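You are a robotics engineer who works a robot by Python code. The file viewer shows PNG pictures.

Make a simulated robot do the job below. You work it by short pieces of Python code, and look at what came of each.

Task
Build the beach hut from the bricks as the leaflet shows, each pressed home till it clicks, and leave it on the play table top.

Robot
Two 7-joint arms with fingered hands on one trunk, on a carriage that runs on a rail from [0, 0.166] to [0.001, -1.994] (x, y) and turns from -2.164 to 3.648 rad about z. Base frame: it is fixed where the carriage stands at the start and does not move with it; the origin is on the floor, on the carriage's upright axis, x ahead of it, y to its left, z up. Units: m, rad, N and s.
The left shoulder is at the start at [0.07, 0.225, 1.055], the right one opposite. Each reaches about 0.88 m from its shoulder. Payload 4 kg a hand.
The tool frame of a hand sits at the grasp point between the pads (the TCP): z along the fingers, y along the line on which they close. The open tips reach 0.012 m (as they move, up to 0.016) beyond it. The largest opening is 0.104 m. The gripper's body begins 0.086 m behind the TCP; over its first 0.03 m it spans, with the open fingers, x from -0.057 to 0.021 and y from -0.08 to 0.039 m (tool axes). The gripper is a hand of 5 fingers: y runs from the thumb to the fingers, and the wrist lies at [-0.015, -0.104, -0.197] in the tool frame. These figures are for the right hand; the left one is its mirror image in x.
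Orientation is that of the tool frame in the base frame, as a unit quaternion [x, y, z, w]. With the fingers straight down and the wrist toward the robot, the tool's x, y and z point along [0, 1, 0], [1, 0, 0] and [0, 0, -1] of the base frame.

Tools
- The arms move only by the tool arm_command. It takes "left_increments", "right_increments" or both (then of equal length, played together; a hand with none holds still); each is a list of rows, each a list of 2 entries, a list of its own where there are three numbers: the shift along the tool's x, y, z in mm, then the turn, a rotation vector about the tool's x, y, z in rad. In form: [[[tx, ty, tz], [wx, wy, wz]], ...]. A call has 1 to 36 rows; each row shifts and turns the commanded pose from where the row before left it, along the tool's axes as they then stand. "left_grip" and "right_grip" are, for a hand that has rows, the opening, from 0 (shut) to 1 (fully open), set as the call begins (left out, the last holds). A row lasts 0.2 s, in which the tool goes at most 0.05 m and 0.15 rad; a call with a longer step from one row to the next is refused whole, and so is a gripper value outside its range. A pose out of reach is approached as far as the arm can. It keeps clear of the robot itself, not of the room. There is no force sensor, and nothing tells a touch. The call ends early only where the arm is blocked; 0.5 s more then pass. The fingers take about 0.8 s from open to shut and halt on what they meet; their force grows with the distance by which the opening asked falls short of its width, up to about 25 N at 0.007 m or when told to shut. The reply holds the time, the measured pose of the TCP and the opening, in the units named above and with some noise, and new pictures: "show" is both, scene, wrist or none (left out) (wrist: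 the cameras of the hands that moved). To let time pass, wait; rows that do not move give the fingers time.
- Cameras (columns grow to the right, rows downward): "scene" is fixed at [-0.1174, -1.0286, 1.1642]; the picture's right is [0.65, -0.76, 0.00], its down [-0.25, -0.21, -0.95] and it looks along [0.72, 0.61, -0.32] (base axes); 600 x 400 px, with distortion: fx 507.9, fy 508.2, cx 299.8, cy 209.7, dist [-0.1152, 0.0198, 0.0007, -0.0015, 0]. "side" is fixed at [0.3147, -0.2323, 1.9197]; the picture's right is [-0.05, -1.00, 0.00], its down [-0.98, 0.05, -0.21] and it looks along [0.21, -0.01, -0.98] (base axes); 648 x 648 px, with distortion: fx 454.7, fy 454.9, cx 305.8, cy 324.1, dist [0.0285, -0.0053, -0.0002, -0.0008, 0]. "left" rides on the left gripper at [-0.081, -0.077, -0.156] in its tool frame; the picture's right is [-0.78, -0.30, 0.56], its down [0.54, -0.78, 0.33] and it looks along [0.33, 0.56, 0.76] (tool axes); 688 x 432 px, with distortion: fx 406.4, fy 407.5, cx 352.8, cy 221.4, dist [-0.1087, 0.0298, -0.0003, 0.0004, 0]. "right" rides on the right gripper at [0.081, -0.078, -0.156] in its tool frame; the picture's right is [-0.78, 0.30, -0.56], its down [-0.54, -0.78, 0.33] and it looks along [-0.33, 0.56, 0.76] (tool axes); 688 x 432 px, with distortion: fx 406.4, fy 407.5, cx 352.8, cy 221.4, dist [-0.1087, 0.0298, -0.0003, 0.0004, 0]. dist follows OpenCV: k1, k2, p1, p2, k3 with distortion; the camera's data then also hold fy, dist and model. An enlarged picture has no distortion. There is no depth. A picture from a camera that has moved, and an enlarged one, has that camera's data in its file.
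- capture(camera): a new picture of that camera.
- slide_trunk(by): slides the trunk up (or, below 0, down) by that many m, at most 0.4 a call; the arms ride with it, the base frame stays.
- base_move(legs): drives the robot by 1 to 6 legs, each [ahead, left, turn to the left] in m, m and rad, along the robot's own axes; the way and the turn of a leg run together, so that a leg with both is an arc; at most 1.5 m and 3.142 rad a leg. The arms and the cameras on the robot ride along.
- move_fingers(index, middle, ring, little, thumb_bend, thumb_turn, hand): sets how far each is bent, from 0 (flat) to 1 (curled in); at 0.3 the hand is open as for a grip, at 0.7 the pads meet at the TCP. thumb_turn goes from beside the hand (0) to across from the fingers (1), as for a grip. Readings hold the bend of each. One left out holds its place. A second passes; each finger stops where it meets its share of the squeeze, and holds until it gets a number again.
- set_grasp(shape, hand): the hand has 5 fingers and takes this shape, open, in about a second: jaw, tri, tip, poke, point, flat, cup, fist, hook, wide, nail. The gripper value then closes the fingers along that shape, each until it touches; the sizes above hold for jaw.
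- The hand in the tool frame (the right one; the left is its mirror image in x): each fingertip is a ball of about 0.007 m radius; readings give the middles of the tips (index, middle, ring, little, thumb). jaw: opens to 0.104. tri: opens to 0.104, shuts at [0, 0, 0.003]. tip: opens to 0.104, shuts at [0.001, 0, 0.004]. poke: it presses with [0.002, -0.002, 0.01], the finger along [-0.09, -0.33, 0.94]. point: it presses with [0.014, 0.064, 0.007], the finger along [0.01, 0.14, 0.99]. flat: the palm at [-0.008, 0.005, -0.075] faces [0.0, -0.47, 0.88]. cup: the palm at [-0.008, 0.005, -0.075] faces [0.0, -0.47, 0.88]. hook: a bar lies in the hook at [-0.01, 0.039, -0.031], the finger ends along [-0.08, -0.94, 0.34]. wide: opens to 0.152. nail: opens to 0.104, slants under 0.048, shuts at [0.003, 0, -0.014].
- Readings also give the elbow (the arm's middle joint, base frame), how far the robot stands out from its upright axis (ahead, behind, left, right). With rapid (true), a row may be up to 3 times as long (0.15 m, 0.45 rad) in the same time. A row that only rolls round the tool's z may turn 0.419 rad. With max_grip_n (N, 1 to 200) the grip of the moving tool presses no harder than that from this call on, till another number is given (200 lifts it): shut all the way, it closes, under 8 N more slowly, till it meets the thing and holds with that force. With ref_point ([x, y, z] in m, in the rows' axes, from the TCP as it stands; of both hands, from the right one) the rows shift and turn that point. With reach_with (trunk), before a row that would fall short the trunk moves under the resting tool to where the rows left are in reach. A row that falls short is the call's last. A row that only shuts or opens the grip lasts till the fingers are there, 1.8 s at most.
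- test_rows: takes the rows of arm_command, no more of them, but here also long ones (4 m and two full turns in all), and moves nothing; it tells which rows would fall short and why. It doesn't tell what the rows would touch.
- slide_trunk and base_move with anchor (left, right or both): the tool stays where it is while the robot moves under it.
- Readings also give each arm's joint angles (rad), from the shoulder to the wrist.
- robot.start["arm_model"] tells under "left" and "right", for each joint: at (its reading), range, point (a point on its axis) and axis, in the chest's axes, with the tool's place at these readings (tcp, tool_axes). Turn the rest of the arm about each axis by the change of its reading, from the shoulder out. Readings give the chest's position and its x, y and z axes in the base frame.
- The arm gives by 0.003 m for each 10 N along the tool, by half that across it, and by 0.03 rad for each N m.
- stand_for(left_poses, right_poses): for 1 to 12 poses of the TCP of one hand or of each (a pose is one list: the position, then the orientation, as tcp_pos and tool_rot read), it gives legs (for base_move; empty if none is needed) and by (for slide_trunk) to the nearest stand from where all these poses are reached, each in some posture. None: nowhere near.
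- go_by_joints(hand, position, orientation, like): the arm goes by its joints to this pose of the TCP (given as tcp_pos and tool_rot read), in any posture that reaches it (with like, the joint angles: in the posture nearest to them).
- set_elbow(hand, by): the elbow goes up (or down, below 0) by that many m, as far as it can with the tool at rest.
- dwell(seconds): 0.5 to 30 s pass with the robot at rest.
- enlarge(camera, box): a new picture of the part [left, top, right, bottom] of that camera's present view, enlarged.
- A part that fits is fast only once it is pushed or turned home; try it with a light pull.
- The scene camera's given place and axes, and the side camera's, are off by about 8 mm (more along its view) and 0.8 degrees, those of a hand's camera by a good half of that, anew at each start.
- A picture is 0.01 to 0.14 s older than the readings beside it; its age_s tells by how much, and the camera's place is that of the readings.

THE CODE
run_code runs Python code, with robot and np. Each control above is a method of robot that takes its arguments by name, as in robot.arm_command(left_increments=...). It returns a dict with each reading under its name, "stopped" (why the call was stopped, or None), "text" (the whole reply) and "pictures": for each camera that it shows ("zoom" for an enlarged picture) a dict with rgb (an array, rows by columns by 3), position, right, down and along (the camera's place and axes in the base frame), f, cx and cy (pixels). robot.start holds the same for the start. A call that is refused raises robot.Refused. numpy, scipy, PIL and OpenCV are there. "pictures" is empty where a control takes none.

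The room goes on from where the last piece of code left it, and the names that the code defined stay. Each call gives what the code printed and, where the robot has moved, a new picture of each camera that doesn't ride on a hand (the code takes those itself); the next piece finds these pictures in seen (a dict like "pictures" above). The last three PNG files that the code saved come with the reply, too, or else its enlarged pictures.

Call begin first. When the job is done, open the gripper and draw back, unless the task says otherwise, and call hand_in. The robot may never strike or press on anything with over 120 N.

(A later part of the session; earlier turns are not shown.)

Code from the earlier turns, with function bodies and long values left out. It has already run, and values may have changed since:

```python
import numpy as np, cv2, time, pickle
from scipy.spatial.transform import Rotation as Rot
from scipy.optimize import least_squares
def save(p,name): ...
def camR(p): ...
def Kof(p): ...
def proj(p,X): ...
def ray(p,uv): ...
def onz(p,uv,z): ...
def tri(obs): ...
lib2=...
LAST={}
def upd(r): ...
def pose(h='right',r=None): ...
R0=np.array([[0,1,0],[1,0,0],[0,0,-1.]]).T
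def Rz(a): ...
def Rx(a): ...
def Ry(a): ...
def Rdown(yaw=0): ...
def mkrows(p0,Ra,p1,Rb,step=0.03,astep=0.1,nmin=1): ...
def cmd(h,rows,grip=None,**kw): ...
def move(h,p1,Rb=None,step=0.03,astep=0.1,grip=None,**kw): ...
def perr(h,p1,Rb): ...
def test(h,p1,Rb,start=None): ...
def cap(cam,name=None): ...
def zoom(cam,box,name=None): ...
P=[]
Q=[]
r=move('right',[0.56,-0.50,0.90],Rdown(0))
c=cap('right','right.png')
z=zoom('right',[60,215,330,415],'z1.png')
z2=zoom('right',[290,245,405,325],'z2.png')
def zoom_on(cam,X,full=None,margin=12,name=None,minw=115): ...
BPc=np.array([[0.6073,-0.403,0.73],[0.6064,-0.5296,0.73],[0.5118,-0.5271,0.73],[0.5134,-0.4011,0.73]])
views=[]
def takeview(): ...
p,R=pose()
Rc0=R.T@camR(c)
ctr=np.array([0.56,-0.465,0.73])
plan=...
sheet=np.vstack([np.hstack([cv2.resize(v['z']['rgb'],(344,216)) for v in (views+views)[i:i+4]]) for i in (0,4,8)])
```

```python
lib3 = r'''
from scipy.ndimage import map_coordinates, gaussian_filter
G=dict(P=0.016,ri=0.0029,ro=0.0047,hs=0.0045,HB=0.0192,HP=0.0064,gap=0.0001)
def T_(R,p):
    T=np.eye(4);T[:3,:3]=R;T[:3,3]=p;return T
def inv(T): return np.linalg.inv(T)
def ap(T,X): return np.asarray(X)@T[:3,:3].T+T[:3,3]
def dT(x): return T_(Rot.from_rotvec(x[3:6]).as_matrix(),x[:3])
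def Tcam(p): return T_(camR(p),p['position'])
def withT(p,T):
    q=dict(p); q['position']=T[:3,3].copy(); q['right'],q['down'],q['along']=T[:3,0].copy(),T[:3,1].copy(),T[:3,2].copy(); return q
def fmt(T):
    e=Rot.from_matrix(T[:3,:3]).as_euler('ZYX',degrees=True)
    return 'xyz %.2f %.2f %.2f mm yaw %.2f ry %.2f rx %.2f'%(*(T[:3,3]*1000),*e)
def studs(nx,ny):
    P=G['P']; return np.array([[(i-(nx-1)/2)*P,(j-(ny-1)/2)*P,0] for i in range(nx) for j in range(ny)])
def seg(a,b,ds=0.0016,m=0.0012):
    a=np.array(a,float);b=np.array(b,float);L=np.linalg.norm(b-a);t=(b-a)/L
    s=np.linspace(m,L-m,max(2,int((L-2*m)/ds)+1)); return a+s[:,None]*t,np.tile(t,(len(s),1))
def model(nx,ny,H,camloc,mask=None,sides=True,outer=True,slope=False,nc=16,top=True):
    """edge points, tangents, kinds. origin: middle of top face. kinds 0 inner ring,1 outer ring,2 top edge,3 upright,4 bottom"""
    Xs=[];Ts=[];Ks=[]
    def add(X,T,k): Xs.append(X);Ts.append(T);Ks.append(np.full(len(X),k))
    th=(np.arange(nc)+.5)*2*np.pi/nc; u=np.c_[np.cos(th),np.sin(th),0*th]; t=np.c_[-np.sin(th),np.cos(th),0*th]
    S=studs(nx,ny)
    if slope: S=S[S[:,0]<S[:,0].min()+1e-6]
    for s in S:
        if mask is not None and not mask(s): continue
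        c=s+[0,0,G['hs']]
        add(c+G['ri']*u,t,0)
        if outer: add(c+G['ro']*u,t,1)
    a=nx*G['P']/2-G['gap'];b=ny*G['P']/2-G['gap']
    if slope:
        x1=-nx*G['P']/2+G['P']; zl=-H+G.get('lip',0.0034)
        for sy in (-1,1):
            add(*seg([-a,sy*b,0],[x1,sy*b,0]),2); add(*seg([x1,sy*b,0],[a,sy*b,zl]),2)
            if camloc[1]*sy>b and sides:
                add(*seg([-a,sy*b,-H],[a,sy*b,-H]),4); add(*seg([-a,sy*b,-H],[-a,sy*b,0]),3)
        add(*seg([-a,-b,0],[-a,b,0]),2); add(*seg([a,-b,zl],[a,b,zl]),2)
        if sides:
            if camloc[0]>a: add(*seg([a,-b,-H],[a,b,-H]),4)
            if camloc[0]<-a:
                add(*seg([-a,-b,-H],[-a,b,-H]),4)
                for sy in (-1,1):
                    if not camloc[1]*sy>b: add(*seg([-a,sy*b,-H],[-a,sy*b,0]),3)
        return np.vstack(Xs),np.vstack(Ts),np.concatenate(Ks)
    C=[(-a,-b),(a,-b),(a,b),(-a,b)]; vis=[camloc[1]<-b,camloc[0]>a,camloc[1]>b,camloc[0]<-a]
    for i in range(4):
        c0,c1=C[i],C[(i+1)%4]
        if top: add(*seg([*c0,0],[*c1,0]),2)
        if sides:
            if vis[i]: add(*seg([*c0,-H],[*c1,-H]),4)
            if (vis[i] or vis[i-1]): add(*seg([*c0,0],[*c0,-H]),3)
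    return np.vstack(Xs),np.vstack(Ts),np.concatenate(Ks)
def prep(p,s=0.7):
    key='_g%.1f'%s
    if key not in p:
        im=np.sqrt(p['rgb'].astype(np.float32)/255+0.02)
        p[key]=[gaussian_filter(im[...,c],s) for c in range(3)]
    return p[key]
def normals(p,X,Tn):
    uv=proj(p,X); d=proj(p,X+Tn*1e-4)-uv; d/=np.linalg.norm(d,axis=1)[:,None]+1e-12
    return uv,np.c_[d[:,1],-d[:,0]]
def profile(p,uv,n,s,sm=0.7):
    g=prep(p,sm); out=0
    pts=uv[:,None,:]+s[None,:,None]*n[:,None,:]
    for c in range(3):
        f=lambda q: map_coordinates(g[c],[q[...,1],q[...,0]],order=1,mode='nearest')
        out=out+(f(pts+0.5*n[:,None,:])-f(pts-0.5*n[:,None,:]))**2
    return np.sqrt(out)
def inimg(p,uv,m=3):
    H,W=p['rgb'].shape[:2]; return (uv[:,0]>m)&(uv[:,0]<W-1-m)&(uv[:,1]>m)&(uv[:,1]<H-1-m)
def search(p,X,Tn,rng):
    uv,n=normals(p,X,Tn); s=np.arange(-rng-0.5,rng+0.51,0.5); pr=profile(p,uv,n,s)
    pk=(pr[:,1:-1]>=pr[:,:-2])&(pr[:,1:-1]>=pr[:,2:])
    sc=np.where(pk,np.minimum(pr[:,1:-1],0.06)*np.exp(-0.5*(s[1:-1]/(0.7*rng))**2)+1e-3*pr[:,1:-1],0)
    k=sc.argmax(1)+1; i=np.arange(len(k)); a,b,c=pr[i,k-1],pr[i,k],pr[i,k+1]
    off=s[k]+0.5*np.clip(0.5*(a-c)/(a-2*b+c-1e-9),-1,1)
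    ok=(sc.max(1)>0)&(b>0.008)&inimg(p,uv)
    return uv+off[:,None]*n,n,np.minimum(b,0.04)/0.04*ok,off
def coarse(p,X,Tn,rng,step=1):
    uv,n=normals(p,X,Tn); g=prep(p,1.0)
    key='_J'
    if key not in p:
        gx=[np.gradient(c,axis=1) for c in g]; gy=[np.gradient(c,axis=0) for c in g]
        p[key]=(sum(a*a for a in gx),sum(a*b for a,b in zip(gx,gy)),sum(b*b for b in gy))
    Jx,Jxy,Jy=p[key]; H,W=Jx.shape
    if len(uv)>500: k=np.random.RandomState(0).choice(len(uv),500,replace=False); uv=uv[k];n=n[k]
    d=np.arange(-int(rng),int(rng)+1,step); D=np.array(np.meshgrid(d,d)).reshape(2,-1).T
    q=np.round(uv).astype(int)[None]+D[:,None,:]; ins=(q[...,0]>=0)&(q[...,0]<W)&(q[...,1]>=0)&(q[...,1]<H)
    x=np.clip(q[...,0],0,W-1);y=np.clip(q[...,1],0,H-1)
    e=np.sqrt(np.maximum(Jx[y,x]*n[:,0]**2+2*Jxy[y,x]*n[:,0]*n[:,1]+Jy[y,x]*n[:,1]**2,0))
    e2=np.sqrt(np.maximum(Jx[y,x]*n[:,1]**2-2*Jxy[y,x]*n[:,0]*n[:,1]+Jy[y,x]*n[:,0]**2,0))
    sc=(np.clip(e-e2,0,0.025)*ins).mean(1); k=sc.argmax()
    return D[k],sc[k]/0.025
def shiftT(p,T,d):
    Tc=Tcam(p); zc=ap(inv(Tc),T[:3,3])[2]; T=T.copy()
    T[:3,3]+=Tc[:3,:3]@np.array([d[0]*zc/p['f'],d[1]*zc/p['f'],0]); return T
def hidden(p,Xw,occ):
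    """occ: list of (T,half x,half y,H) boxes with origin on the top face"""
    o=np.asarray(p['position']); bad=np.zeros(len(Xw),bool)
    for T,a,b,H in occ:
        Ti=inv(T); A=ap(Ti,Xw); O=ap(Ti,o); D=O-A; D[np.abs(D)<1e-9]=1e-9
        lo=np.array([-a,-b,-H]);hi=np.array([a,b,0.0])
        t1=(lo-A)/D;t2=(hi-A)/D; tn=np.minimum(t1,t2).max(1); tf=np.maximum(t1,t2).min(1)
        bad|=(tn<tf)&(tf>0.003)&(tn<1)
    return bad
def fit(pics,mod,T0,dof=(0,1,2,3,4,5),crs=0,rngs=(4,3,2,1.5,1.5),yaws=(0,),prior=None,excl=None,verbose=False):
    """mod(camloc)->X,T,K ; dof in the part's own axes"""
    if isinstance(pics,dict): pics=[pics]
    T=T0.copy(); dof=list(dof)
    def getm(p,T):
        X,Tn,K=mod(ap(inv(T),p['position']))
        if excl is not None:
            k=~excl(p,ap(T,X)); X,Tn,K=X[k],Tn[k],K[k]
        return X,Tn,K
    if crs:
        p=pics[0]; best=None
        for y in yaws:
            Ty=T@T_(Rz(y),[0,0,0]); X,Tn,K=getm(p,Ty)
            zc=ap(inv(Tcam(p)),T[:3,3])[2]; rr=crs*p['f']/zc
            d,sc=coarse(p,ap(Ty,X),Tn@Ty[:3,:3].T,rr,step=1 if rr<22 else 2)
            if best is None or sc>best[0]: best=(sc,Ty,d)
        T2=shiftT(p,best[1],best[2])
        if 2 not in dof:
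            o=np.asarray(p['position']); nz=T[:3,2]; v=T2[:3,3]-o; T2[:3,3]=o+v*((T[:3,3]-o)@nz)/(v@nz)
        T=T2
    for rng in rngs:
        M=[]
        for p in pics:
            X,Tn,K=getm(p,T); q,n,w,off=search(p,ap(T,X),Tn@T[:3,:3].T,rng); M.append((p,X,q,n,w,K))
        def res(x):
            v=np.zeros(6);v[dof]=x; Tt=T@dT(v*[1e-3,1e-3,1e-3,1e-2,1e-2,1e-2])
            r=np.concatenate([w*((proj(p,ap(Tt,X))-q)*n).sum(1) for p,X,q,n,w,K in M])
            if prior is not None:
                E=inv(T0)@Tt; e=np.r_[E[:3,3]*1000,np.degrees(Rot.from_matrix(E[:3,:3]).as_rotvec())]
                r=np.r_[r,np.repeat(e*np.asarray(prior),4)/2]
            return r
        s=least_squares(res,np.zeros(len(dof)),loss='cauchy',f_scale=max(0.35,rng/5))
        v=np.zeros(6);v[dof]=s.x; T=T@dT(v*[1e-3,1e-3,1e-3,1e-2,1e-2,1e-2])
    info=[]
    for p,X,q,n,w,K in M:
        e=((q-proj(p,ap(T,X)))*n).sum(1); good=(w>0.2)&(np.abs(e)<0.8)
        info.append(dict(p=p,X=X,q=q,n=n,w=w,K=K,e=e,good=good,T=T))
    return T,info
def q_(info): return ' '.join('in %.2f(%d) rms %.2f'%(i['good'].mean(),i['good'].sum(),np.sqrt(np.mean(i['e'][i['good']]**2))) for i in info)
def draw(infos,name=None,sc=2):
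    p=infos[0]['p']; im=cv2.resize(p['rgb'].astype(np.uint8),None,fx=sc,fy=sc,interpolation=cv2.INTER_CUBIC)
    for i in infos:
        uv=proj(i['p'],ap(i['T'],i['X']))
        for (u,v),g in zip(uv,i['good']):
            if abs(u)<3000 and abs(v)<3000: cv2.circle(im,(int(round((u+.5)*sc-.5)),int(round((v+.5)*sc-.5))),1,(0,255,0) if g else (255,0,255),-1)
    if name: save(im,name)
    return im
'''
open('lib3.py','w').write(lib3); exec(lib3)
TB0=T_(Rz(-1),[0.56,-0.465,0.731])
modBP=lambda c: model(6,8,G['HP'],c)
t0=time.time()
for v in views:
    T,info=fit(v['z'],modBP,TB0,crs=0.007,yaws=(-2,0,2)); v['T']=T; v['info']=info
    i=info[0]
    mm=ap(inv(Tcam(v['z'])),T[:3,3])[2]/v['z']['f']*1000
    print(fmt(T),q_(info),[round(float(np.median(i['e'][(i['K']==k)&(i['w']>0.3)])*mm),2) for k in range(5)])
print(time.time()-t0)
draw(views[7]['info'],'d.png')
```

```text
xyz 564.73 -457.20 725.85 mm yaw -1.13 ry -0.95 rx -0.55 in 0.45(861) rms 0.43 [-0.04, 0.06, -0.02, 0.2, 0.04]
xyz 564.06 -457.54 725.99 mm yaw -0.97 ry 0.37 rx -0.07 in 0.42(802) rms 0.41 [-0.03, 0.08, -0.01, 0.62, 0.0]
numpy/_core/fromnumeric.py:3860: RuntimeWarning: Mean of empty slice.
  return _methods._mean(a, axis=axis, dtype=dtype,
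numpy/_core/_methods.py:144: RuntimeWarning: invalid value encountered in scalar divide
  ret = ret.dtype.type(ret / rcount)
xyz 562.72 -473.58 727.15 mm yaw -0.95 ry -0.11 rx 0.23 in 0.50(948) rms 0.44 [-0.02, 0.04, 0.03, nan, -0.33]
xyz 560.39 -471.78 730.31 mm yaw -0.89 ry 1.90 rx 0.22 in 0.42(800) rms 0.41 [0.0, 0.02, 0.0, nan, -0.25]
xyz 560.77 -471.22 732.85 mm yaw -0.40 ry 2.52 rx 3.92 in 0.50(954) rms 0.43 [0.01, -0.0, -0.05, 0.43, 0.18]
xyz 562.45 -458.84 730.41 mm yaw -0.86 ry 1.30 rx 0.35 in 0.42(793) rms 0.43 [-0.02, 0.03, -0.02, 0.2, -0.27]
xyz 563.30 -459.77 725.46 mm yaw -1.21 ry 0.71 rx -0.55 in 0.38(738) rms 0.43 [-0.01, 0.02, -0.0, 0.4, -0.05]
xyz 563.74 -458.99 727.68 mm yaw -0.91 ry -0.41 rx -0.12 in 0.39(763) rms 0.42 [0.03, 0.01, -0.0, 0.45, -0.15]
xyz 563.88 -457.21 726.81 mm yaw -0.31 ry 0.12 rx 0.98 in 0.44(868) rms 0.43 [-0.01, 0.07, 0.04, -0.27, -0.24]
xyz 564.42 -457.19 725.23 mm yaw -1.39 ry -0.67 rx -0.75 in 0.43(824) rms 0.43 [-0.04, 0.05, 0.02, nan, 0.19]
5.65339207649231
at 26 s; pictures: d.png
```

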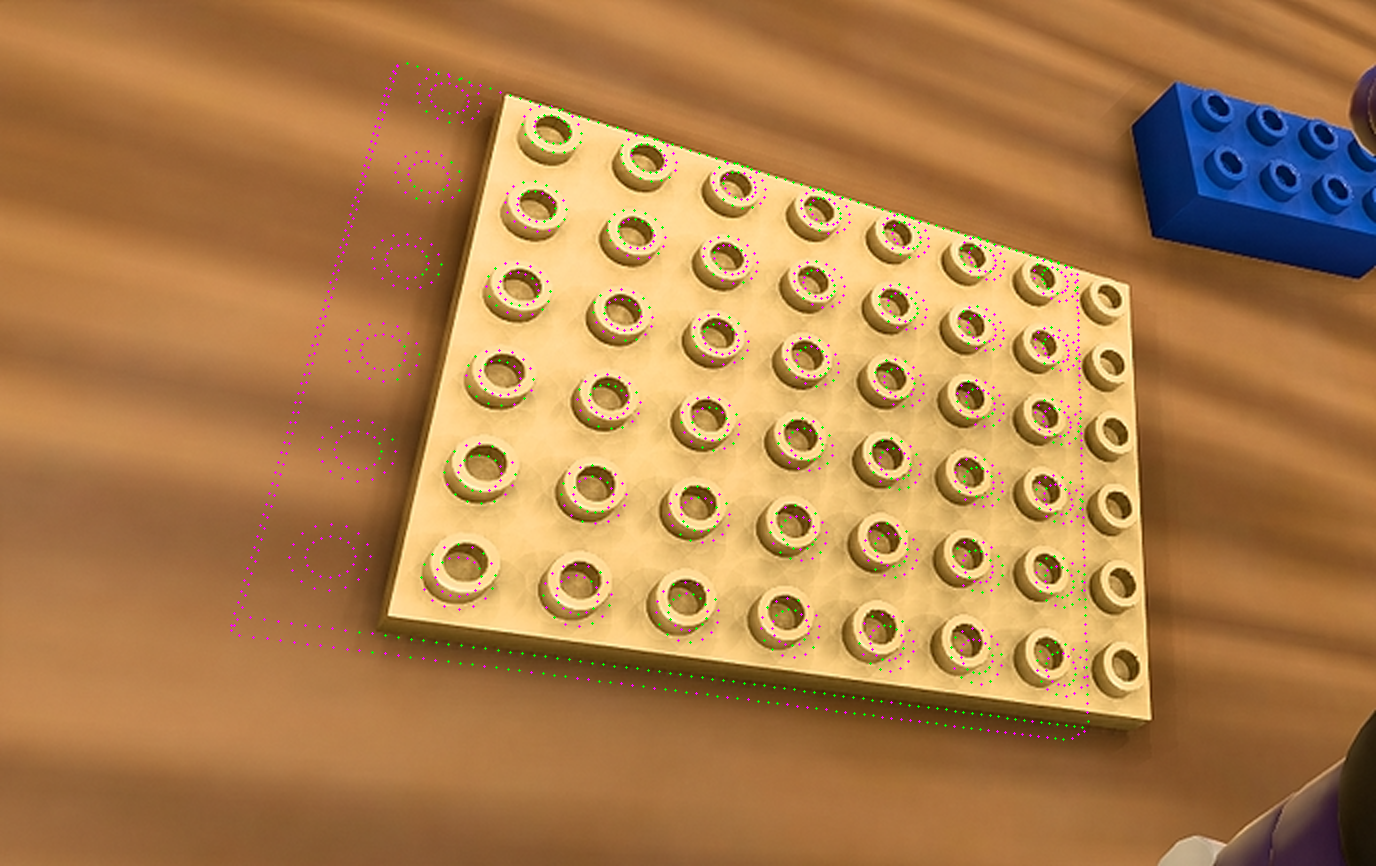

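```python
import warnings; warnings.filterwarnings('ignore')
modOut=lambda c: model(6,8,G['HP'],c,mask=lambda s:False,sides=False)
for v in views:
    T,info=fit(v['z'],modOut,TB0,crs=0.016,yaws=(-2,-1,0,1,2),rngs=(10,6,4,2))
    T,info=fit(v['z'],modBP,T,rngs=(3,2,1.5,1.5))
    v['T']=T; v['info']=info
    i=info[0]
    mm=ap(inv(Tcam(v['z'])),T[:3,3])[2]/v['z']['f']*1000
    print(fmt(T),q_(info),[round(float(np.median(i['e'][(i['K']==k)&(i['w']>0.3)])*mm),2) for k in range(5)])
draw(views[7]['info'],'d.png')
```

```text
xyz 563.38 -469.65 730.21 mm yaw -1.10 ry 0.82 rx -0.46 in 0.49(921) rms 0.42 [0.0, 0.05, 0.01, -0.53, -0.4]
xyz 557.85 -475.91 734.90 mm yaw -1.03 ry -1.23 rx -0.16 in 0.44(843) rms 0.41 [0.0, -0.02, 0.01, nan, 0.72]
xyz 567.24 -472.73 718.93 mm yaw -0.79 ry -0.25 rx 0.42 in 0.96(1815) rms 0.27 [-0.04, 0.11, -0.02, -0.05, 0.39]
xyz 561.83 -472.10 723.67 mm yaw -2.18 ry -2.69 rx -2.30 in 0.47(924) rms 0.43 [-0.0, 0.05, -0.01, 0.14, -0.02]
xyz 561.02 -474.24 726.13 mm yaw -1.02 ry -2.43 rx 0.03 in 0.48(867) rms 0.42 [-0.01, 0.03, -0.02, nan, nan]
xyz 562.04 -477.29 730.82 mm yaw -0.29 ry 1.60 rx 1.34 in 0.44(833) rms 0.42 [0.0, 0.03, 0.01, -0.4, -0.24]
xyz 561.30 -471.86 728.67 mm yaw -0.97 ry -0.31 rx 0.06 in 0.46(903) rms 0.41 [0.01, 0.0, -0.02, 0.08, 0.08]
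xyz 559.64 -475.01 731.97 mm yaw -0.65 ry -1.07 rx 0.11 in 0.44(856) rms 0.42 [0.01, 0.03, -0.02, -0.02, 0.11]
xyz 565.04 -471.36 725.38 mm yaw -1.76 ry 1.14 rx -1.57 in 0.52(1021) rms 0.42 [-0.02, 0.03, 0.03, -0.3, 0.01]
xyz 563.17 -469.98 729.46 mm yaw -1.51 ry 2.22 rx -0.87 in 0.51(958) rms 0.41 [0.01, 0.07, 0.01, -0.3, 0.12]
at 26 s; pictures: d.png
```

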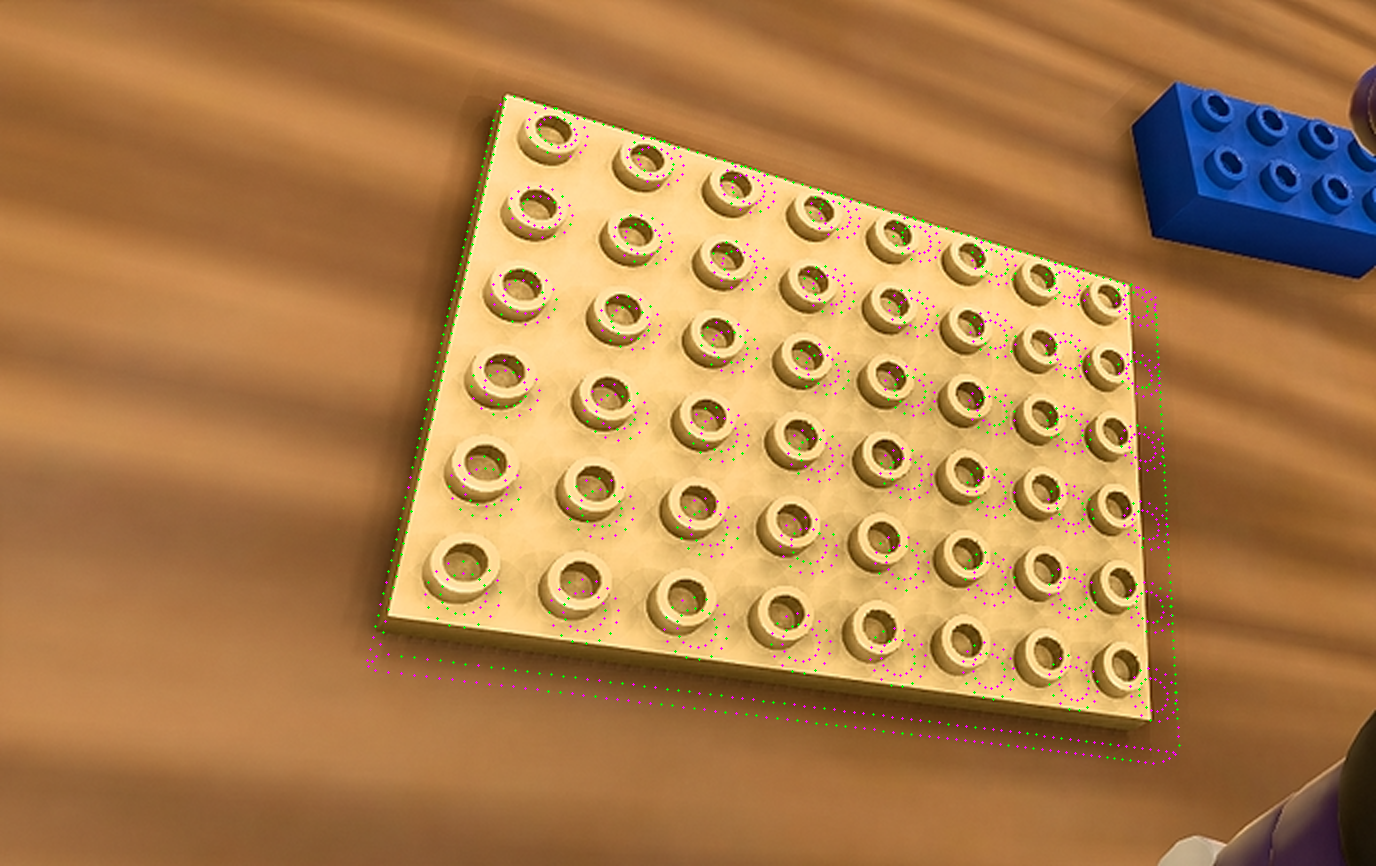

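```python
for v in views:
    best=None
    for dz in np.arange(-0.012,0.0121,0.003):
        T0=views[2]['T'].copy() if v is not views[2] else v['T'].copy()
        Tc=Tcam(v['z']); d=T0[:3,3]-Tc[:3,3]; T0[:3,3]+=d/np.linalg.norm(d)*dz
        T,info=fit(v['z'],modBP,T0,crs=0.006,rngs=(3,2,1.5))
        if best is None or info[0]['good'].mean()>best[0]: best=(info[0]['good'].mean(),T)
        if best[0]>0.85: break
    T,info=fit(v['z'],modBP,best[1],rngs=(3,2,1.5,1.5))
    v['T']=T; v['info']=info
    i=info[0]
    mm=ap(inv(Tcam(v['z'])),T[:3,3])[2]/v['z']['f']*1000
    print(fmt(T),q_(info),[round(float(np.median(i['e'][(i['K']==k)&(i['w']>0.3)])*mm),2) for k in range(5)])
draw(views[7]['info'],'d.png')
```

```text
xyz 567.65 -474.16 718.13 mm yaw -0.78 ry -0.33 rx 0.24 in 0.95(1808) rms 0.28 [-0.06, 0.13, 0.0, 0.22, -0.66]
xyz 568.22 -475.16 717.37 mm yaw -0.79 ry -0.55 rx 0.15 in 0.97(1846) rms 0.29 [-0.05, 0.11, -0.0, 0.07, 0.25]
xyz 567.24 -472.73 718.93 mm yaw -0.79 ry -0.25 rx 0.42 in 0.96(1815) rms 0.27 [-0.04, 0.11, -0.02, -0.31, 0.38]
xyz 565.65 -471.14 718.05 mm yaw -0.76 ry 0.08 rx 0.65 in 0.95(1806) rms 0.30 [-0.05, 0.13, -0.0, -0.07, 0.19]
xyz 564.44 -473.25 718.23 mm yaw -0.83 ry -0.03 rx 0.41 in 0.98(1858) rms 0.32 [-0.08, 0.17, -0.01, 0.08, 0.14]
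xyz 567.83 -472.60 718.59 mm yaw -0.90 ry -0.50 rx 0.37 in 0.96(1828) rms 0.30 [-0.05, 0.11, -0.02, -0.1, 0.28]
xyz 565.72 -478.14 718.12 mm yaw -0.89 ry -0.52 rx -0.05 in 0.91(1791) rms 0.33 [-0.08, 0.1, 0.01, 0.04, 0.33]
xyz 569.36 -476.99 720.13 mm yaw -0.69 ry -0.44 rx 0.02 in 0.92(1810) rms 0.33 [-0.03, 0.08, 0.02, 0.11, 0.18]
xyz 567.82 -477.27 719.14 mm yaw -0.76 ry -0.33 rx 0.09 in 0.96(1882) rms 0.30 [-0.03, 0.08, 0.0, -0.04, 0.25]
xyz 567.64 -473.63 719.21 mm yaw -0.76 ry -0.44 rx 0.22 in 0.96(1828) rms 0.28 [-0.05, 0.09, -0.01, 0.18, 0.33]
at 26 s; pictures: d.png
```

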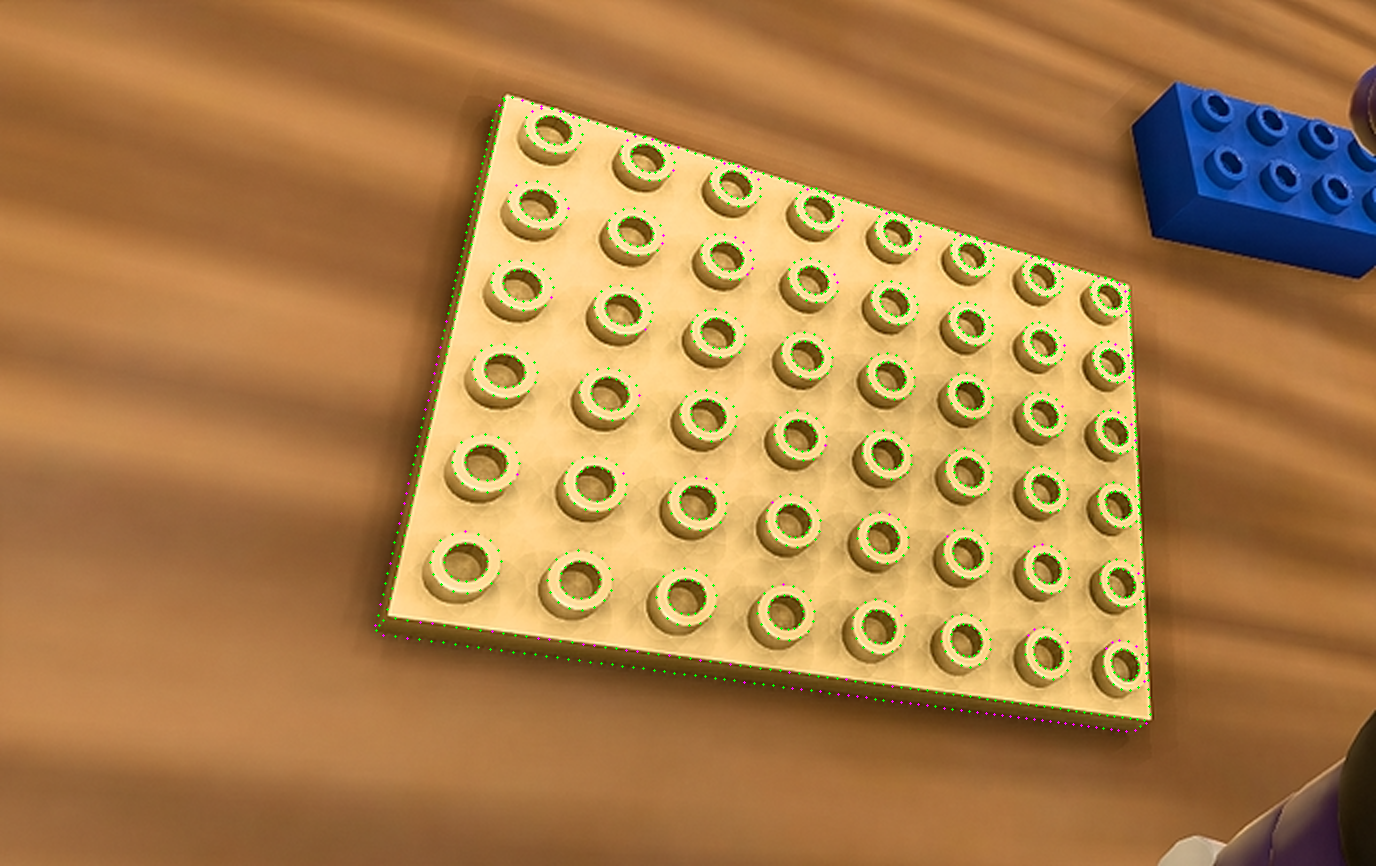

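```python
G['ri']=0.00285;G['ro']=0.0048
for v in views:
    v['T'],v['info']=fit(v['z'],modBP,v['T'],rngs=(2,1.5,1.5))
    v['M']=inv(Tcam(v['z']))@v['T']
    p,R=pose('right',v['rd']); v['Tt']=T_(R,p)
Tn=[inv(v['Tt'])@Tcam(v['z']) for v in views]
TCnom=T_(Rot.from_matrix([t[:3,:3] for t in Tn]).mean().as_matrix(),np.mean([t[:3,3] for t in Tn],0)); print(TCnom)
def solve(src,fixs=None):
    def res(x):
        E=dT(x[:6]); TB=T_(Rz(x[9]),x[6:9]); s=x[10] if fixs is None else fixs; out=[]
        for v in views:
            M=v['M'].copy(); M[:3,3]*=s
            Tc=Tcam(v['z']) if src=='cam' else v['Tt']@TCnom
            D=inv(TB)@Tc@E@M
            out.append(np.r_[D[:3,3]*1000,np.degrees(Rot.from_matrix(D[:3,:3]).as_rotvec())*4])
        return np.concatenate(out)
    s=least_squares(res,np.r_[np.zeros(6),0.567,-0.474,0.72,-0.8,1.0],x_scale='jac')
    print(src,s.x, 'rms',np.sqrt(np.mean(s.fun**2))); 
    J=s.jac; print('sd',np.sqrt(np.diag(np.linalg.pinv(J.T@J)))*np.sqrt(np.mean(s.fun**2))*1000)
    print(s.fun.reshape(-1,6)); return s.x
xa=solve('cam'); xb=solve('tcp')
```

```text
[[-0.7762 -0.5342 -0.3349  0.0814]
 [ 0.2949 -0.7771  0.556  -0.0777]
 [-0.5573  0.3328  0.7607 -0.1559]
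 [ 0.      0.      0.      1.    ]]
cam [ 0.0028 -0.0024 -0.0099 -0.0102  0.0018 -0.0002  0.5629 -0.4746  0.7269 -1.1435  1.0031] rms 0.4171932036755507
sd [  0.6877   0.5387   1.5666   1.767    1.1383   2.3521   0.2934   0.3065   0.7732 174.9401   5.1307]
[[-0.4714  0.5742 -0.2715 -0.0095  0.484  -0.0057]
 [ 0.7381 -0.1527 -1.0166 -0.5836 -0.5181 -0.0824]
 [ 0.0697 -0.1898  0.5067  0.0643 -0.0455  0.0205]
 [ 0.1128 -0.3052 -0.2629  0.7321  0.4196  0.2023]
 [-0.4002 -0.0568  0.8539 -0.4436  0.3855  0.1082]
 [ 0.354  -0.2977 -0.1736  0.5877  0.0136  0.2179]
 [-0.9333 -0.9283 -0.1872 -0.0992  0.037  -0.3899]
 [ 0.2799  0.0916  0.0646 -0.1196  0.044   0.1971]
 [ 0.2944  0.2404  0.092  -0.7387 -0.3027 -0.3393]
 [-0.0441  1.0243  0.3945 -0.2282 -0.0218  0.0713]]
tcp [ 0.0006 -0.0012 -0.0041 -0.0099  0.0017 -0.0001  0.564  -0.4749  0.7228 -1.1358  0.9962] rms 0.48842070596669607
sd [  0.805    0.626    1.8334   2.0654   1.3304   2.7487   0.3435   0.3588   0.9029 204.4242   6.0056]
[[-1.0248 -0.2686  1.1282 -0.0037  0.5161 -0.3745]
 [-0.0594  0.7824 -0.1731 -0.3153 -0.0235 -0.3509]
 [ 0.0707 -0.5948 -0.5379  0.4638 -0.071   0.3027]
 [ 0.3632  0.5465  0.198   0.3693  0.2742  0.4568]
 [ 0.2677  0.2139  0.6778 -0.5526  0.1448 -0.1767]
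 [-1.067  -0.3213  0.5636  0.9507  0.0257 -0.1565]
 [ 0.4729 -1.0397 -0.2686 -0.2873 -0.3307 -0.2368]
 [ 0.4414  0.6807 -0.232  -0.6693 -0.4669  0.3652]
 [ 0.595  -0.2969 -0.3178 -0.5531 -0.2237 -0.143 ]
 [-0.0596  0.2978 -1.0382 -0.0863  0.196   0.3136]]
at 26 s; pictures: none, as the robot has not moved
```

```python
AM=robot.start['arm_model']
def fk(h,q,pts=False):
    m=AM[h]; T=np.eye(4); P=[]
    for a,pt,ax,qq in zip(m['at'],m['point'],m['axis'],q):
        ax=np.array(ax)/np.linalg.norm(ax); P.append(ap(T,pt)); R=Rot.from_rotvec(ax*(qq-a)).as_matrix(); T=T@T_(R,np.array(pt)-R@np.array(pt))
    u,s,vt=np.linalg.svd(np.array(m['tool_axes']).T)
    T=T@T_(u@vt,m['tcp'])
    return (T,P) if pts else T
def chest(rd):
    return T_(np.array(rd['chest axes']).T,rd['chest position'])
for v in views:
    T=chest(v['rd'])@fk('right',v['rd']['right_joint angles'])
    Tm=v['T']; 
    print((T[:3,3]-v['Tt'][:3,3])*1000, v['rd']['right_joint angles'], v['rd']['chest position'])
def ik(h,Tt,q0,w=0.02):
    rg=np.array(AM[h]['range']); mid=rg.mean(1); half=(rg[:,1]-rg[:,0])/2
    def res(q):
        T=fk(h,q); return np.r_[(T[:3,3]-Tt[:3,3])*10,Rot.from_matrix(T[:3,:3]@Tt[:3,:3].T).as_rotvec()*3,w*((q-mid)/half)**3]
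    s=least_squares(res,np.clip(q0,rg[:,0]+1e-3,rg[:,1]-1e-3),bounds=(rg[:,0],rg[:,1]))
    return s.x,np.linalg.norm(s.fun[:6]),np.min(np.minimum(s.x-rg[:,0],rg[:,1]-s.x))
q0=np.array(LAST['right_joint angles'])
for cy,cz in [(0,1.055),(0,1.2),(-0.2,1.055),(-0.2,1.2),(-0.3,1.15)]:
    out=[]
    for (x,y) in [(0.56,-0.475),(0.57,-0.04),(0.55,-0.76)]:
        row=[]
        for yaw in (-45,0,45,90,135):
            q,e,m=ik('right',T_(Rdown(yaw),[x,y-cy,0.75-cz]),q0); row.append('%.2f'%m if e<0.01 else ' -- ')
        out.append(' '.join(row))
    print(cy,cz,' | '.join(out))
```

```text
[ 2.0598  0.4686 -1.1811] [-0.45, 1.939, 0.262, 1.618, 1.77, -0.714, 0.211] [0.0009, 0.0004, 1.0552]
[ 1.2477 -0.8779 -0.9454] [-0.51, 1.861, 0.183, 1.674, 1.625, -0.579, 0.278] [0.001, 0.0004, 1.0552]
[1.7265 1.1333 0.3223] [-0.857, 1.883, 0.585, 1.363, 2.286, -0.808, -0.787] [0.0011, 0.0004, 1.0552]
[ 0.988  -1.3609 -0.1873] [-1.18, 2.159, 0.616, 0.902, 2.841, -1.169, -1.578] [0.0008, -0.0014, 1.058]
[-1.0071  0.1888 -0.7071] [-1.004, 2.274, 0.435, 1.08, 2.613, -0.986, -1.084] [-0.001, 0.0011, 1.0559]
[1.2182 0.2498 0.1721] [-0.663, 1.812, 0.271, 1.377, 2.412, -0.661, -0.375] [-0.0003, -0.0006, 1.0539]
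[-1.4433  0.6832 -0.4766] [-0.576, 1.852, 0.311, 1.876, 1.072, -0.925, 1.246] [-0.0008, 0.0006, 1.0553]
[-0.7054 -1.1469 -0.7488] [-0.415, 1.269, 0.433, 2.108, 0.679, -1.061, 0.873] [-0.0007, 0.0006, 1.0553]
[-0.958  -0.9197 -0.4691] [-0.559, 1.972, 0.269, 1.89, 1.07, -0.791, 0.77] [-0.0009, 0.0005, 1.0553]
[ 0.3929 -0.0716  0.7757] [-0.087, 1.527, 0.195, 1.751, 1.421, -1.049, 0.201] [0.0005, 0.0006, 1.0549]
0 1.055 0.72 0.87 0.83 0.38  --  | 0.02 0.62 0.79 0.82 0.43 | 0.75  --   --   --   -- 
0 1.2 0.90 1.12 0.89  --   --  | 0.35 0.75 0.86 0.76 0.45 |  --   --   --   --   -- 
-0.2 1.055 0.43 0.57 0.79 0.66 0.30 |  --  0.29 0.46 0.39  --  | 0.88 1.08 0.70  --   -- 
-0.2 1.2 0.49 0.81 1.03 0.74 0.37 |  --  0.22 0.38 0.25  --  | 1.07 1.14 0.56  --   -- 
-0.3 1.15 0.38 0.69 0.85 0.81 0.43 |  --   --  0.08  --   --  | 0.81 0.94 0.91 0.47  --
at 26 s; pictures: none, as the robot has not moved
```

```python
print(test('left',[0.36,0.42,1.08],Rdown(0)))
r=move('left',[0.50,0.05,1.10],Rdown(0))
r=move('left',[0.33,0.40,1.08],Rdown(0))
r=move('right',[0.52,-0.42,0.90],Rdown(20))
r=upd(robot.slide_trunk(by=0.07))
r=upd(robot.base_move(legs=[[0,-0.2,0]])); print(r['text'])
```

```text
every row is in reach
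left fingertips at the last pose, as now bent (base frame): [[0.417, 0.413, 1.078], [0.418, 0.43, 1.077], [0.419, 0.447, 1.081], [0.416, 0.462, 1.1], [0.3, 0.419, 1.079]]
t: 35.6
left_tcp_pos: [0.3296, 0.201, 1.1516]
left_tool_rot: [0.708, 0.706, 0.0, 0.0]
left_finger_gap: 0.1036
left_shape: jaw
left_bend: [0.3, 0.3, 0.3, 0.3, 0.3, 0.97]
left_fingertips: [[-0.0055, 0.0583, 0.0028], [0.0106, 0.0593, 0.0039], [0.0285, 0.06, 0.0011], [0.0428, 0.0574, -0.0196], [-0.0002, -0.0585, 0.0012]]
left_joint angles: [2.047, 1.672, -1.112, 2.215, 1.761, -1.792, 0.567]
left_elbow: [0.0537, 0.3666, 1.1243]
right_tcp_pos: [0.5195, -0.6195, 0.9696]
right_tool_rot: [0.575, 0.818, 0.0, -0.001]
right_finger_gap: 0.1037
right_shape: jaw
right_bend: [0.3, 0.3, 0.3, 0.3, 0.3, 0.97]
right_fingertips: [[0.0061, 0.0577, 0.0024], [-0.0111, 0.0593, 0.0033], [-0.0277, 0.0589, -0.0004], [-0.0436, 0.0573, -0.0188], [-0.0004, -0.0592, 0.0014]]
right_joint angles: [-0.349, 1.826, 0.286, 1.829, 1.805, -0.796, -0.028]
right_elbow: [0.1194, -0.7541, 1.2065]
trunk travel left (down, up): [-0.621, 0.319]
robot x, y, heading: [-0.0001, -0.2015, -0.004]
stands out: [0.598, 0.228, 0.634, 2.015]
chest position: [-0.0005, -0.1995, 1.126]
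chest axes: [[1.0, -0.0013, 0.0], [0.0013, 1.0, -0.0008], [0.0, 0.0008, 1.0]]
at 36 s; pictures: scene, side
```

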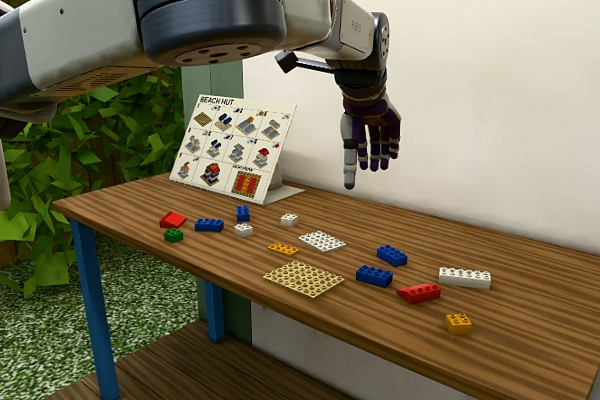

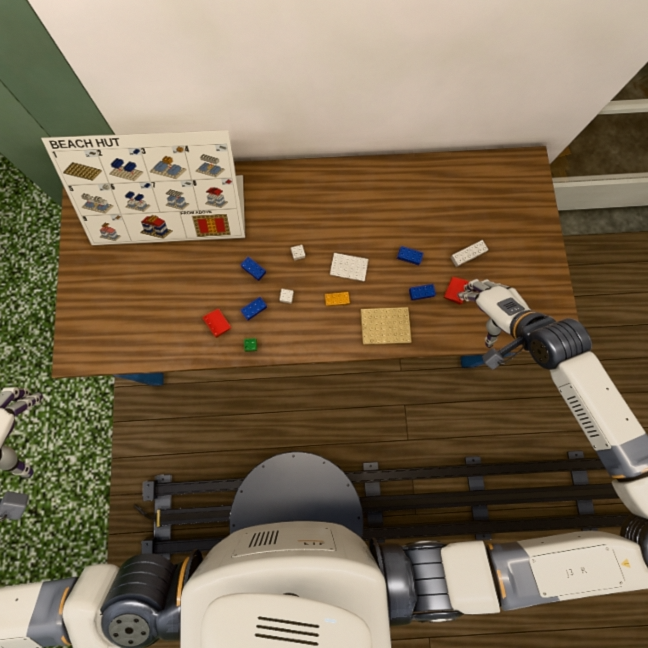

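```python
za=zoom('scene',[185,100,285,167]); zb=zoom('scene',[168,135,268,202])
save(cv2.resize(za['rgb'],None,fx=2,fy=2,interpolation=cv2.INTER_CUBIC),'a.png')
save(cv2.resize(zb['rgb'],None,fx=2,fy=2,interpolation=cv2.INTER_CUBIC),'b.png')
zc=zoom('side',[110,140,218,248]); save(cv2.resize(zc['rgb'],None,fx=2,fy=2,interpolation=cv2.INTER_CUBIC),'c.png')
SIDE0=cap('side'); SCENE0=cap('scene')
sideZ=[zoom('side',b) for b in ([195,240,315,360],[280,230,400,350],[350,235,470,355],[410,225,530,345])]
sceneZ=[zoom('scene',b) for b in ([150,185,270,265],[215,195,355,288],[250,235,360,308],[345,235,505,342])]
```

```text
at 36 s; pictures: a.png, b.png, c.png
```

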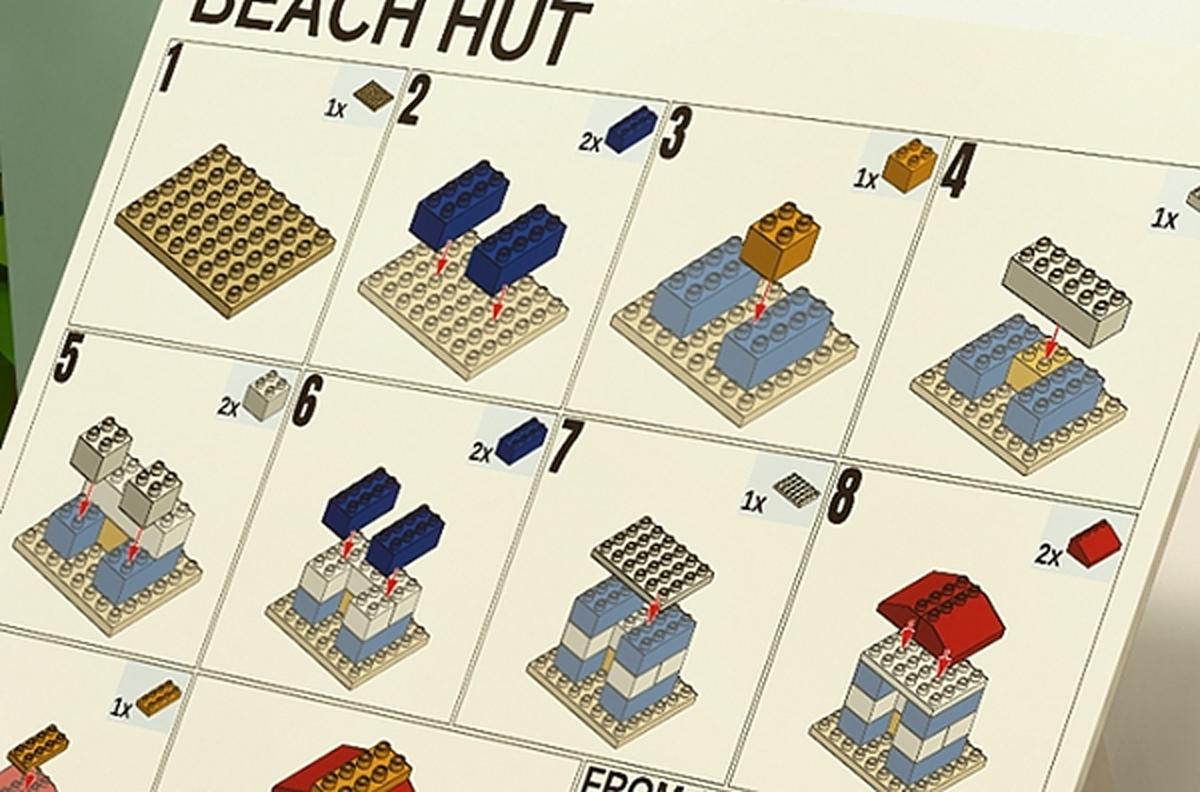

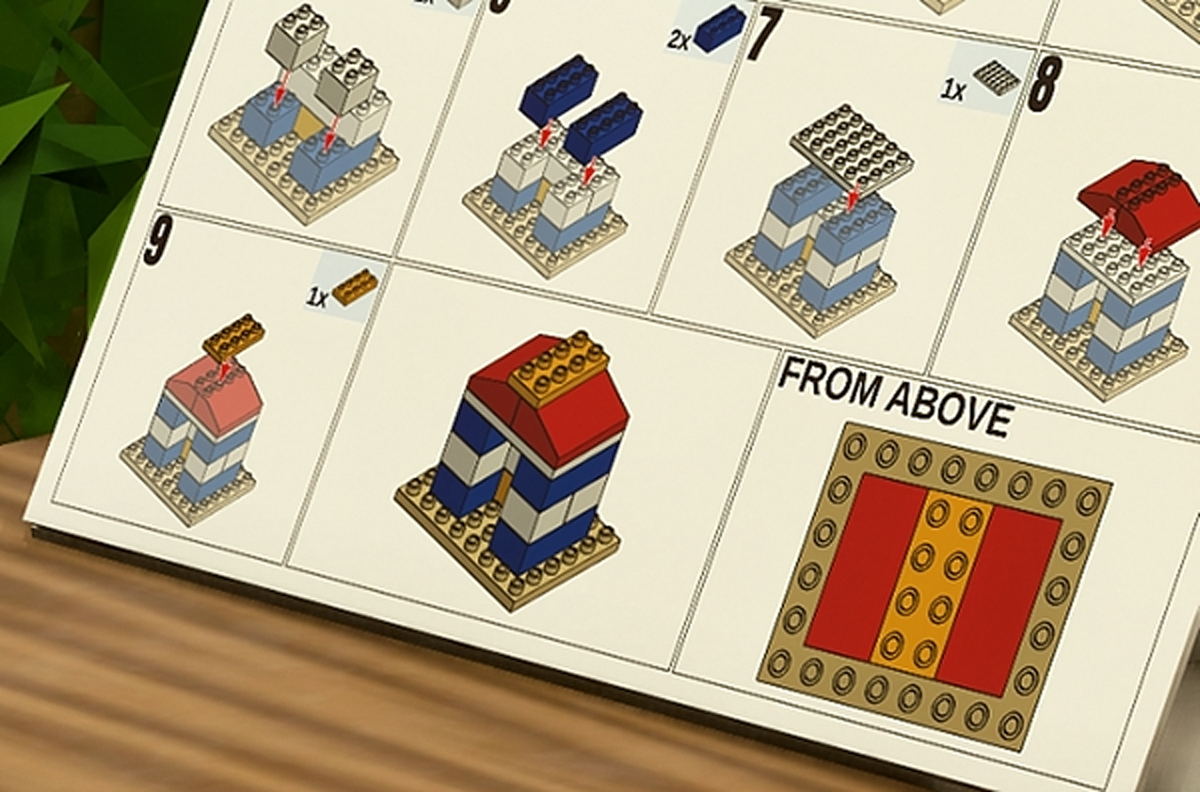

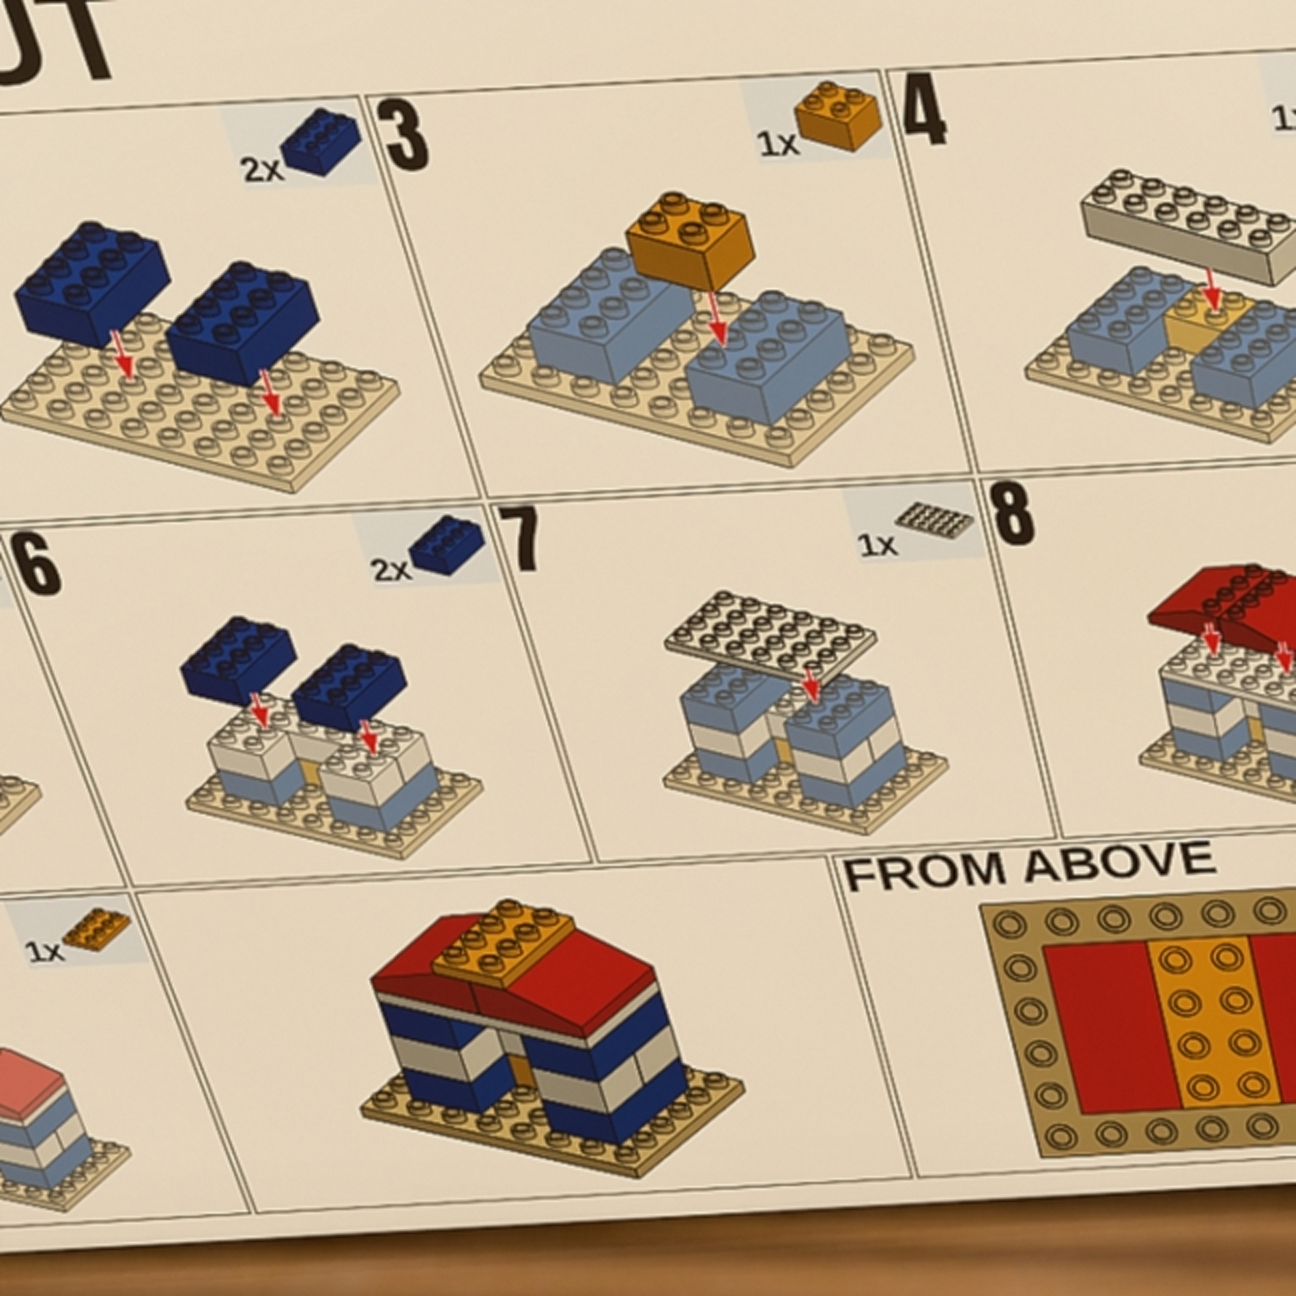

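```python
ctr=np.array([0.5635,-0.4748,0.725])
BPc=ap(T_(Rz(-1.1),ctr),[[sx*0.048,sy*0.064,0] for sx in(-1,1) for sy in(-1,1)])
def takeview():
    upd(robot.dwell(seconds=0.5))
    f=cap('right'); z=zoom_on('right',BPc,f,margin=30)
    p,R=pose(); views.append(dict(full=f,z=z,rd=dict(LAST),Tt=T_(R,p)))
plan=[(20,0,0,.16),(20,25,0,.12),(20,25,25,.12),(20,0,30,.12),(20,-22,22,.13),(20,-28,0,.13),(20,-20,-22,.13),(20,0,-30,.13),(20,25,-22,.12),(55,20,0,.10),(90,0,0,.10),(90,0,20,.11),(90,-20,0,.12),(90,0,-22,.12),(50,-20,-15,.12),(0,0,0,.09)]
for yaw,ax,ay,d in plan:
    Rb=Rdown(yaw)@Rx(ax)@Ry(ay); p1=ctr-Rb@np.array([0.045,0.02,d])
    low=min(ap(T_(Rb,p1),[[sx,sy,0.012] for sx in(-0.058,0.024) for sy in(-0.068,0.074)])[:,2])
    if low<0.775: p1[2]+=0.775-low
    t=test('right',p1,Rb)
    if not t.startswith('every row'): print('skip',yaw,ax,ay,t[:150]); continue
    r=move('right',p1,Rb); takeview(); print(yaw,ax,ay,'err',*perr('right',p1,Rb),LAST['right_elbow'],LAST['chest position'][2])
    if r['stopped']: break
Ea=dT((xa[:6]+xb[:6])/2); TBa=T_(Rz(-1.14),(xa[6:9]+xb[6:9])/2)
for v in views[10:]:
    T0=inv(Tcam(v['z'])@Ea@inv(Tcam(v['z'])))@TBa
    best=None
    for dz in (0,-0.003,0.003,-0.006,0.006):
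        T1=T0.copy(); d=T1[:3,3]-v['z']['position']; T1[:3,3]+=d/np.linalg.norm(d)*dz
        T,info=fit(v['z'],modBP,T1,crs=0.005,rngs=(3,2,1.5,1.5))
        if best is None or info[0]['good'].mean()>best[0]: best=(info[0]['good'].mean(),T,info)
        if best[0]>0.8: break
    v['T'],v['info']=best[1:]; v['M']=inv(Tcam(v['z']))@v['T']; print(fmt(v['T']),q_(v['info']))
```

```text
20 0 0 err [-1.9971 -1.3734 -0.2   ] [ 0.0657  0.0939 -0.2094] [0.2268, -0.6977, 1.2625] 1.1259
20 25 0 err [1.1864 0.5404 1.0907] [ 0.023  -0.0365  0.0139] [0.3388, -0.6084, 1.222] 1.1257
skip 20 25 25 right hand would fall short: row 2, 3 (row 2: joint 1, 2 at its end (1 is at the shoulder); short by 0.011 m and 0.105 rad; another posture of the arm
skip 20 0 30 right hand would fall short: row 4, 5 (row 4: joint 1, 5 at its end (1 is at the shoulder); short by 0.008 m and 0.07 rad; another posture of the arm 
skip 20 -22 22 right hand would fall short: row 6, 7 (row 6: joint 1, 5 at its end (1 is at the shoulder); short by 0.004 m and 0.035 rad; another posture of the arm
20 -28 0 err [ 0.1537 -0.4002 -0.3938] [-0.3372 -0.0522 -0.1158] [0.1021, -0.7631, 1.1176] 1.1248
20 -20 -22 err [ 0.1029 -0.9553 -0.2651] [0.1928 0.1037 0.1694] [0.2361, -0.7118, 1.2047] 1.1293
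20 0 -30 err [-1.0038 -0.3187  1.2167] [ 0.2352 -0.1356  0.1105] [0.3126, -0.6223, 1.2666] 1.126
skip 20 25 -22 right hand would fall short: row 4 (row 4: joint 1, 2 at its end (1 is at the shoulder); short by 0.009 m and 0.052 rad; another posture of the arm re
skip 55 20 0 right hand would fall short: row 6 (row 6: joint 1, 2 at its end (1 is at the shoulder); short by 0.004 m and 0.035 rad; another posture of the arm re
skip 90 0 0 right hand would fall short: row 8, 9 (row 8: joint 1, 5 at its end (1 is at the shoulder); short by 0.007 m and 0.087 rad; another posture of the arm
skip 90 0 20 right hand would fall short: row 7, 8, 9, 10 (row 7: joint 1, 5 at its end (1 is at the shoulder); short by 0.009 m and 0.105 rad; no clear posture re
skip 90 -20 0 right hand would fall short: row 9, 10 (row 9: joint 1, 2 at its end (1 is at the shoulder); short by 0.009 m and 0.122 rad; another posture of the ar
90 0 -22 err [-1.1705  1.3    -0.7194] [-0.1125  0.3242 -0.0219] [0.2802, -0.6512, 1.2705] 1.1245
50 -20 -15 err [ 1.3182 -0.9066 -0.0249] [-0.0838 -0.2479  0.0078] [0.1627, -0.7499, 1.1653] 1.1245
0 0 0 err [-0.6  0.6 -0.2] [-0.1621  0.     -0.1621] [0.2551, -0.6922, 1.2186] 1.1266
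xyz 567.54 -474.24 718.43 mm yaw -0.83 ry -0.26 rx 0.37 in 0.92(1744) rms 0.36
xyz 563.02 -475.53 718.13 mm yaw -0.82 ry -0.47 rx 0.52 in 0.84(1526) rms 0.37
xyz 570.80 -471.56 722.15 mm yaw -0.56 ry -0.28 rx 0.26 in 0.90(1699) rms 0.33
xyz 569.85 -475.10 720.19 mm yaw -0.59 ry -0.03 rx 0.08 in 0.92(1807) rms 0.34
xyz 569.12 -476.41 719.55 mm yaw -0.64 ry -0.11 rx 0.17 in 0.91(1792) rms 0.33
xyz 567.22 -469.01 719.51 mm yaw -0.64 ry 0.27 rx 0.30 in 0.92(1807) rms 0.32
xyz 569.66 -471.30 720.86 mm yaw -0.65 ry -0.01 rx 0.35 in 0.93(1820) rms 0.34
xyz 566.78 -475.20 718.86 mm yaw -0.82 ry -0.48 rx 0.20 in 0.92(1736) rms 0.36
at 56 s; pictures: scene, side, 141_zoom.png, 146_zoom.png, 151_zoom.png
```

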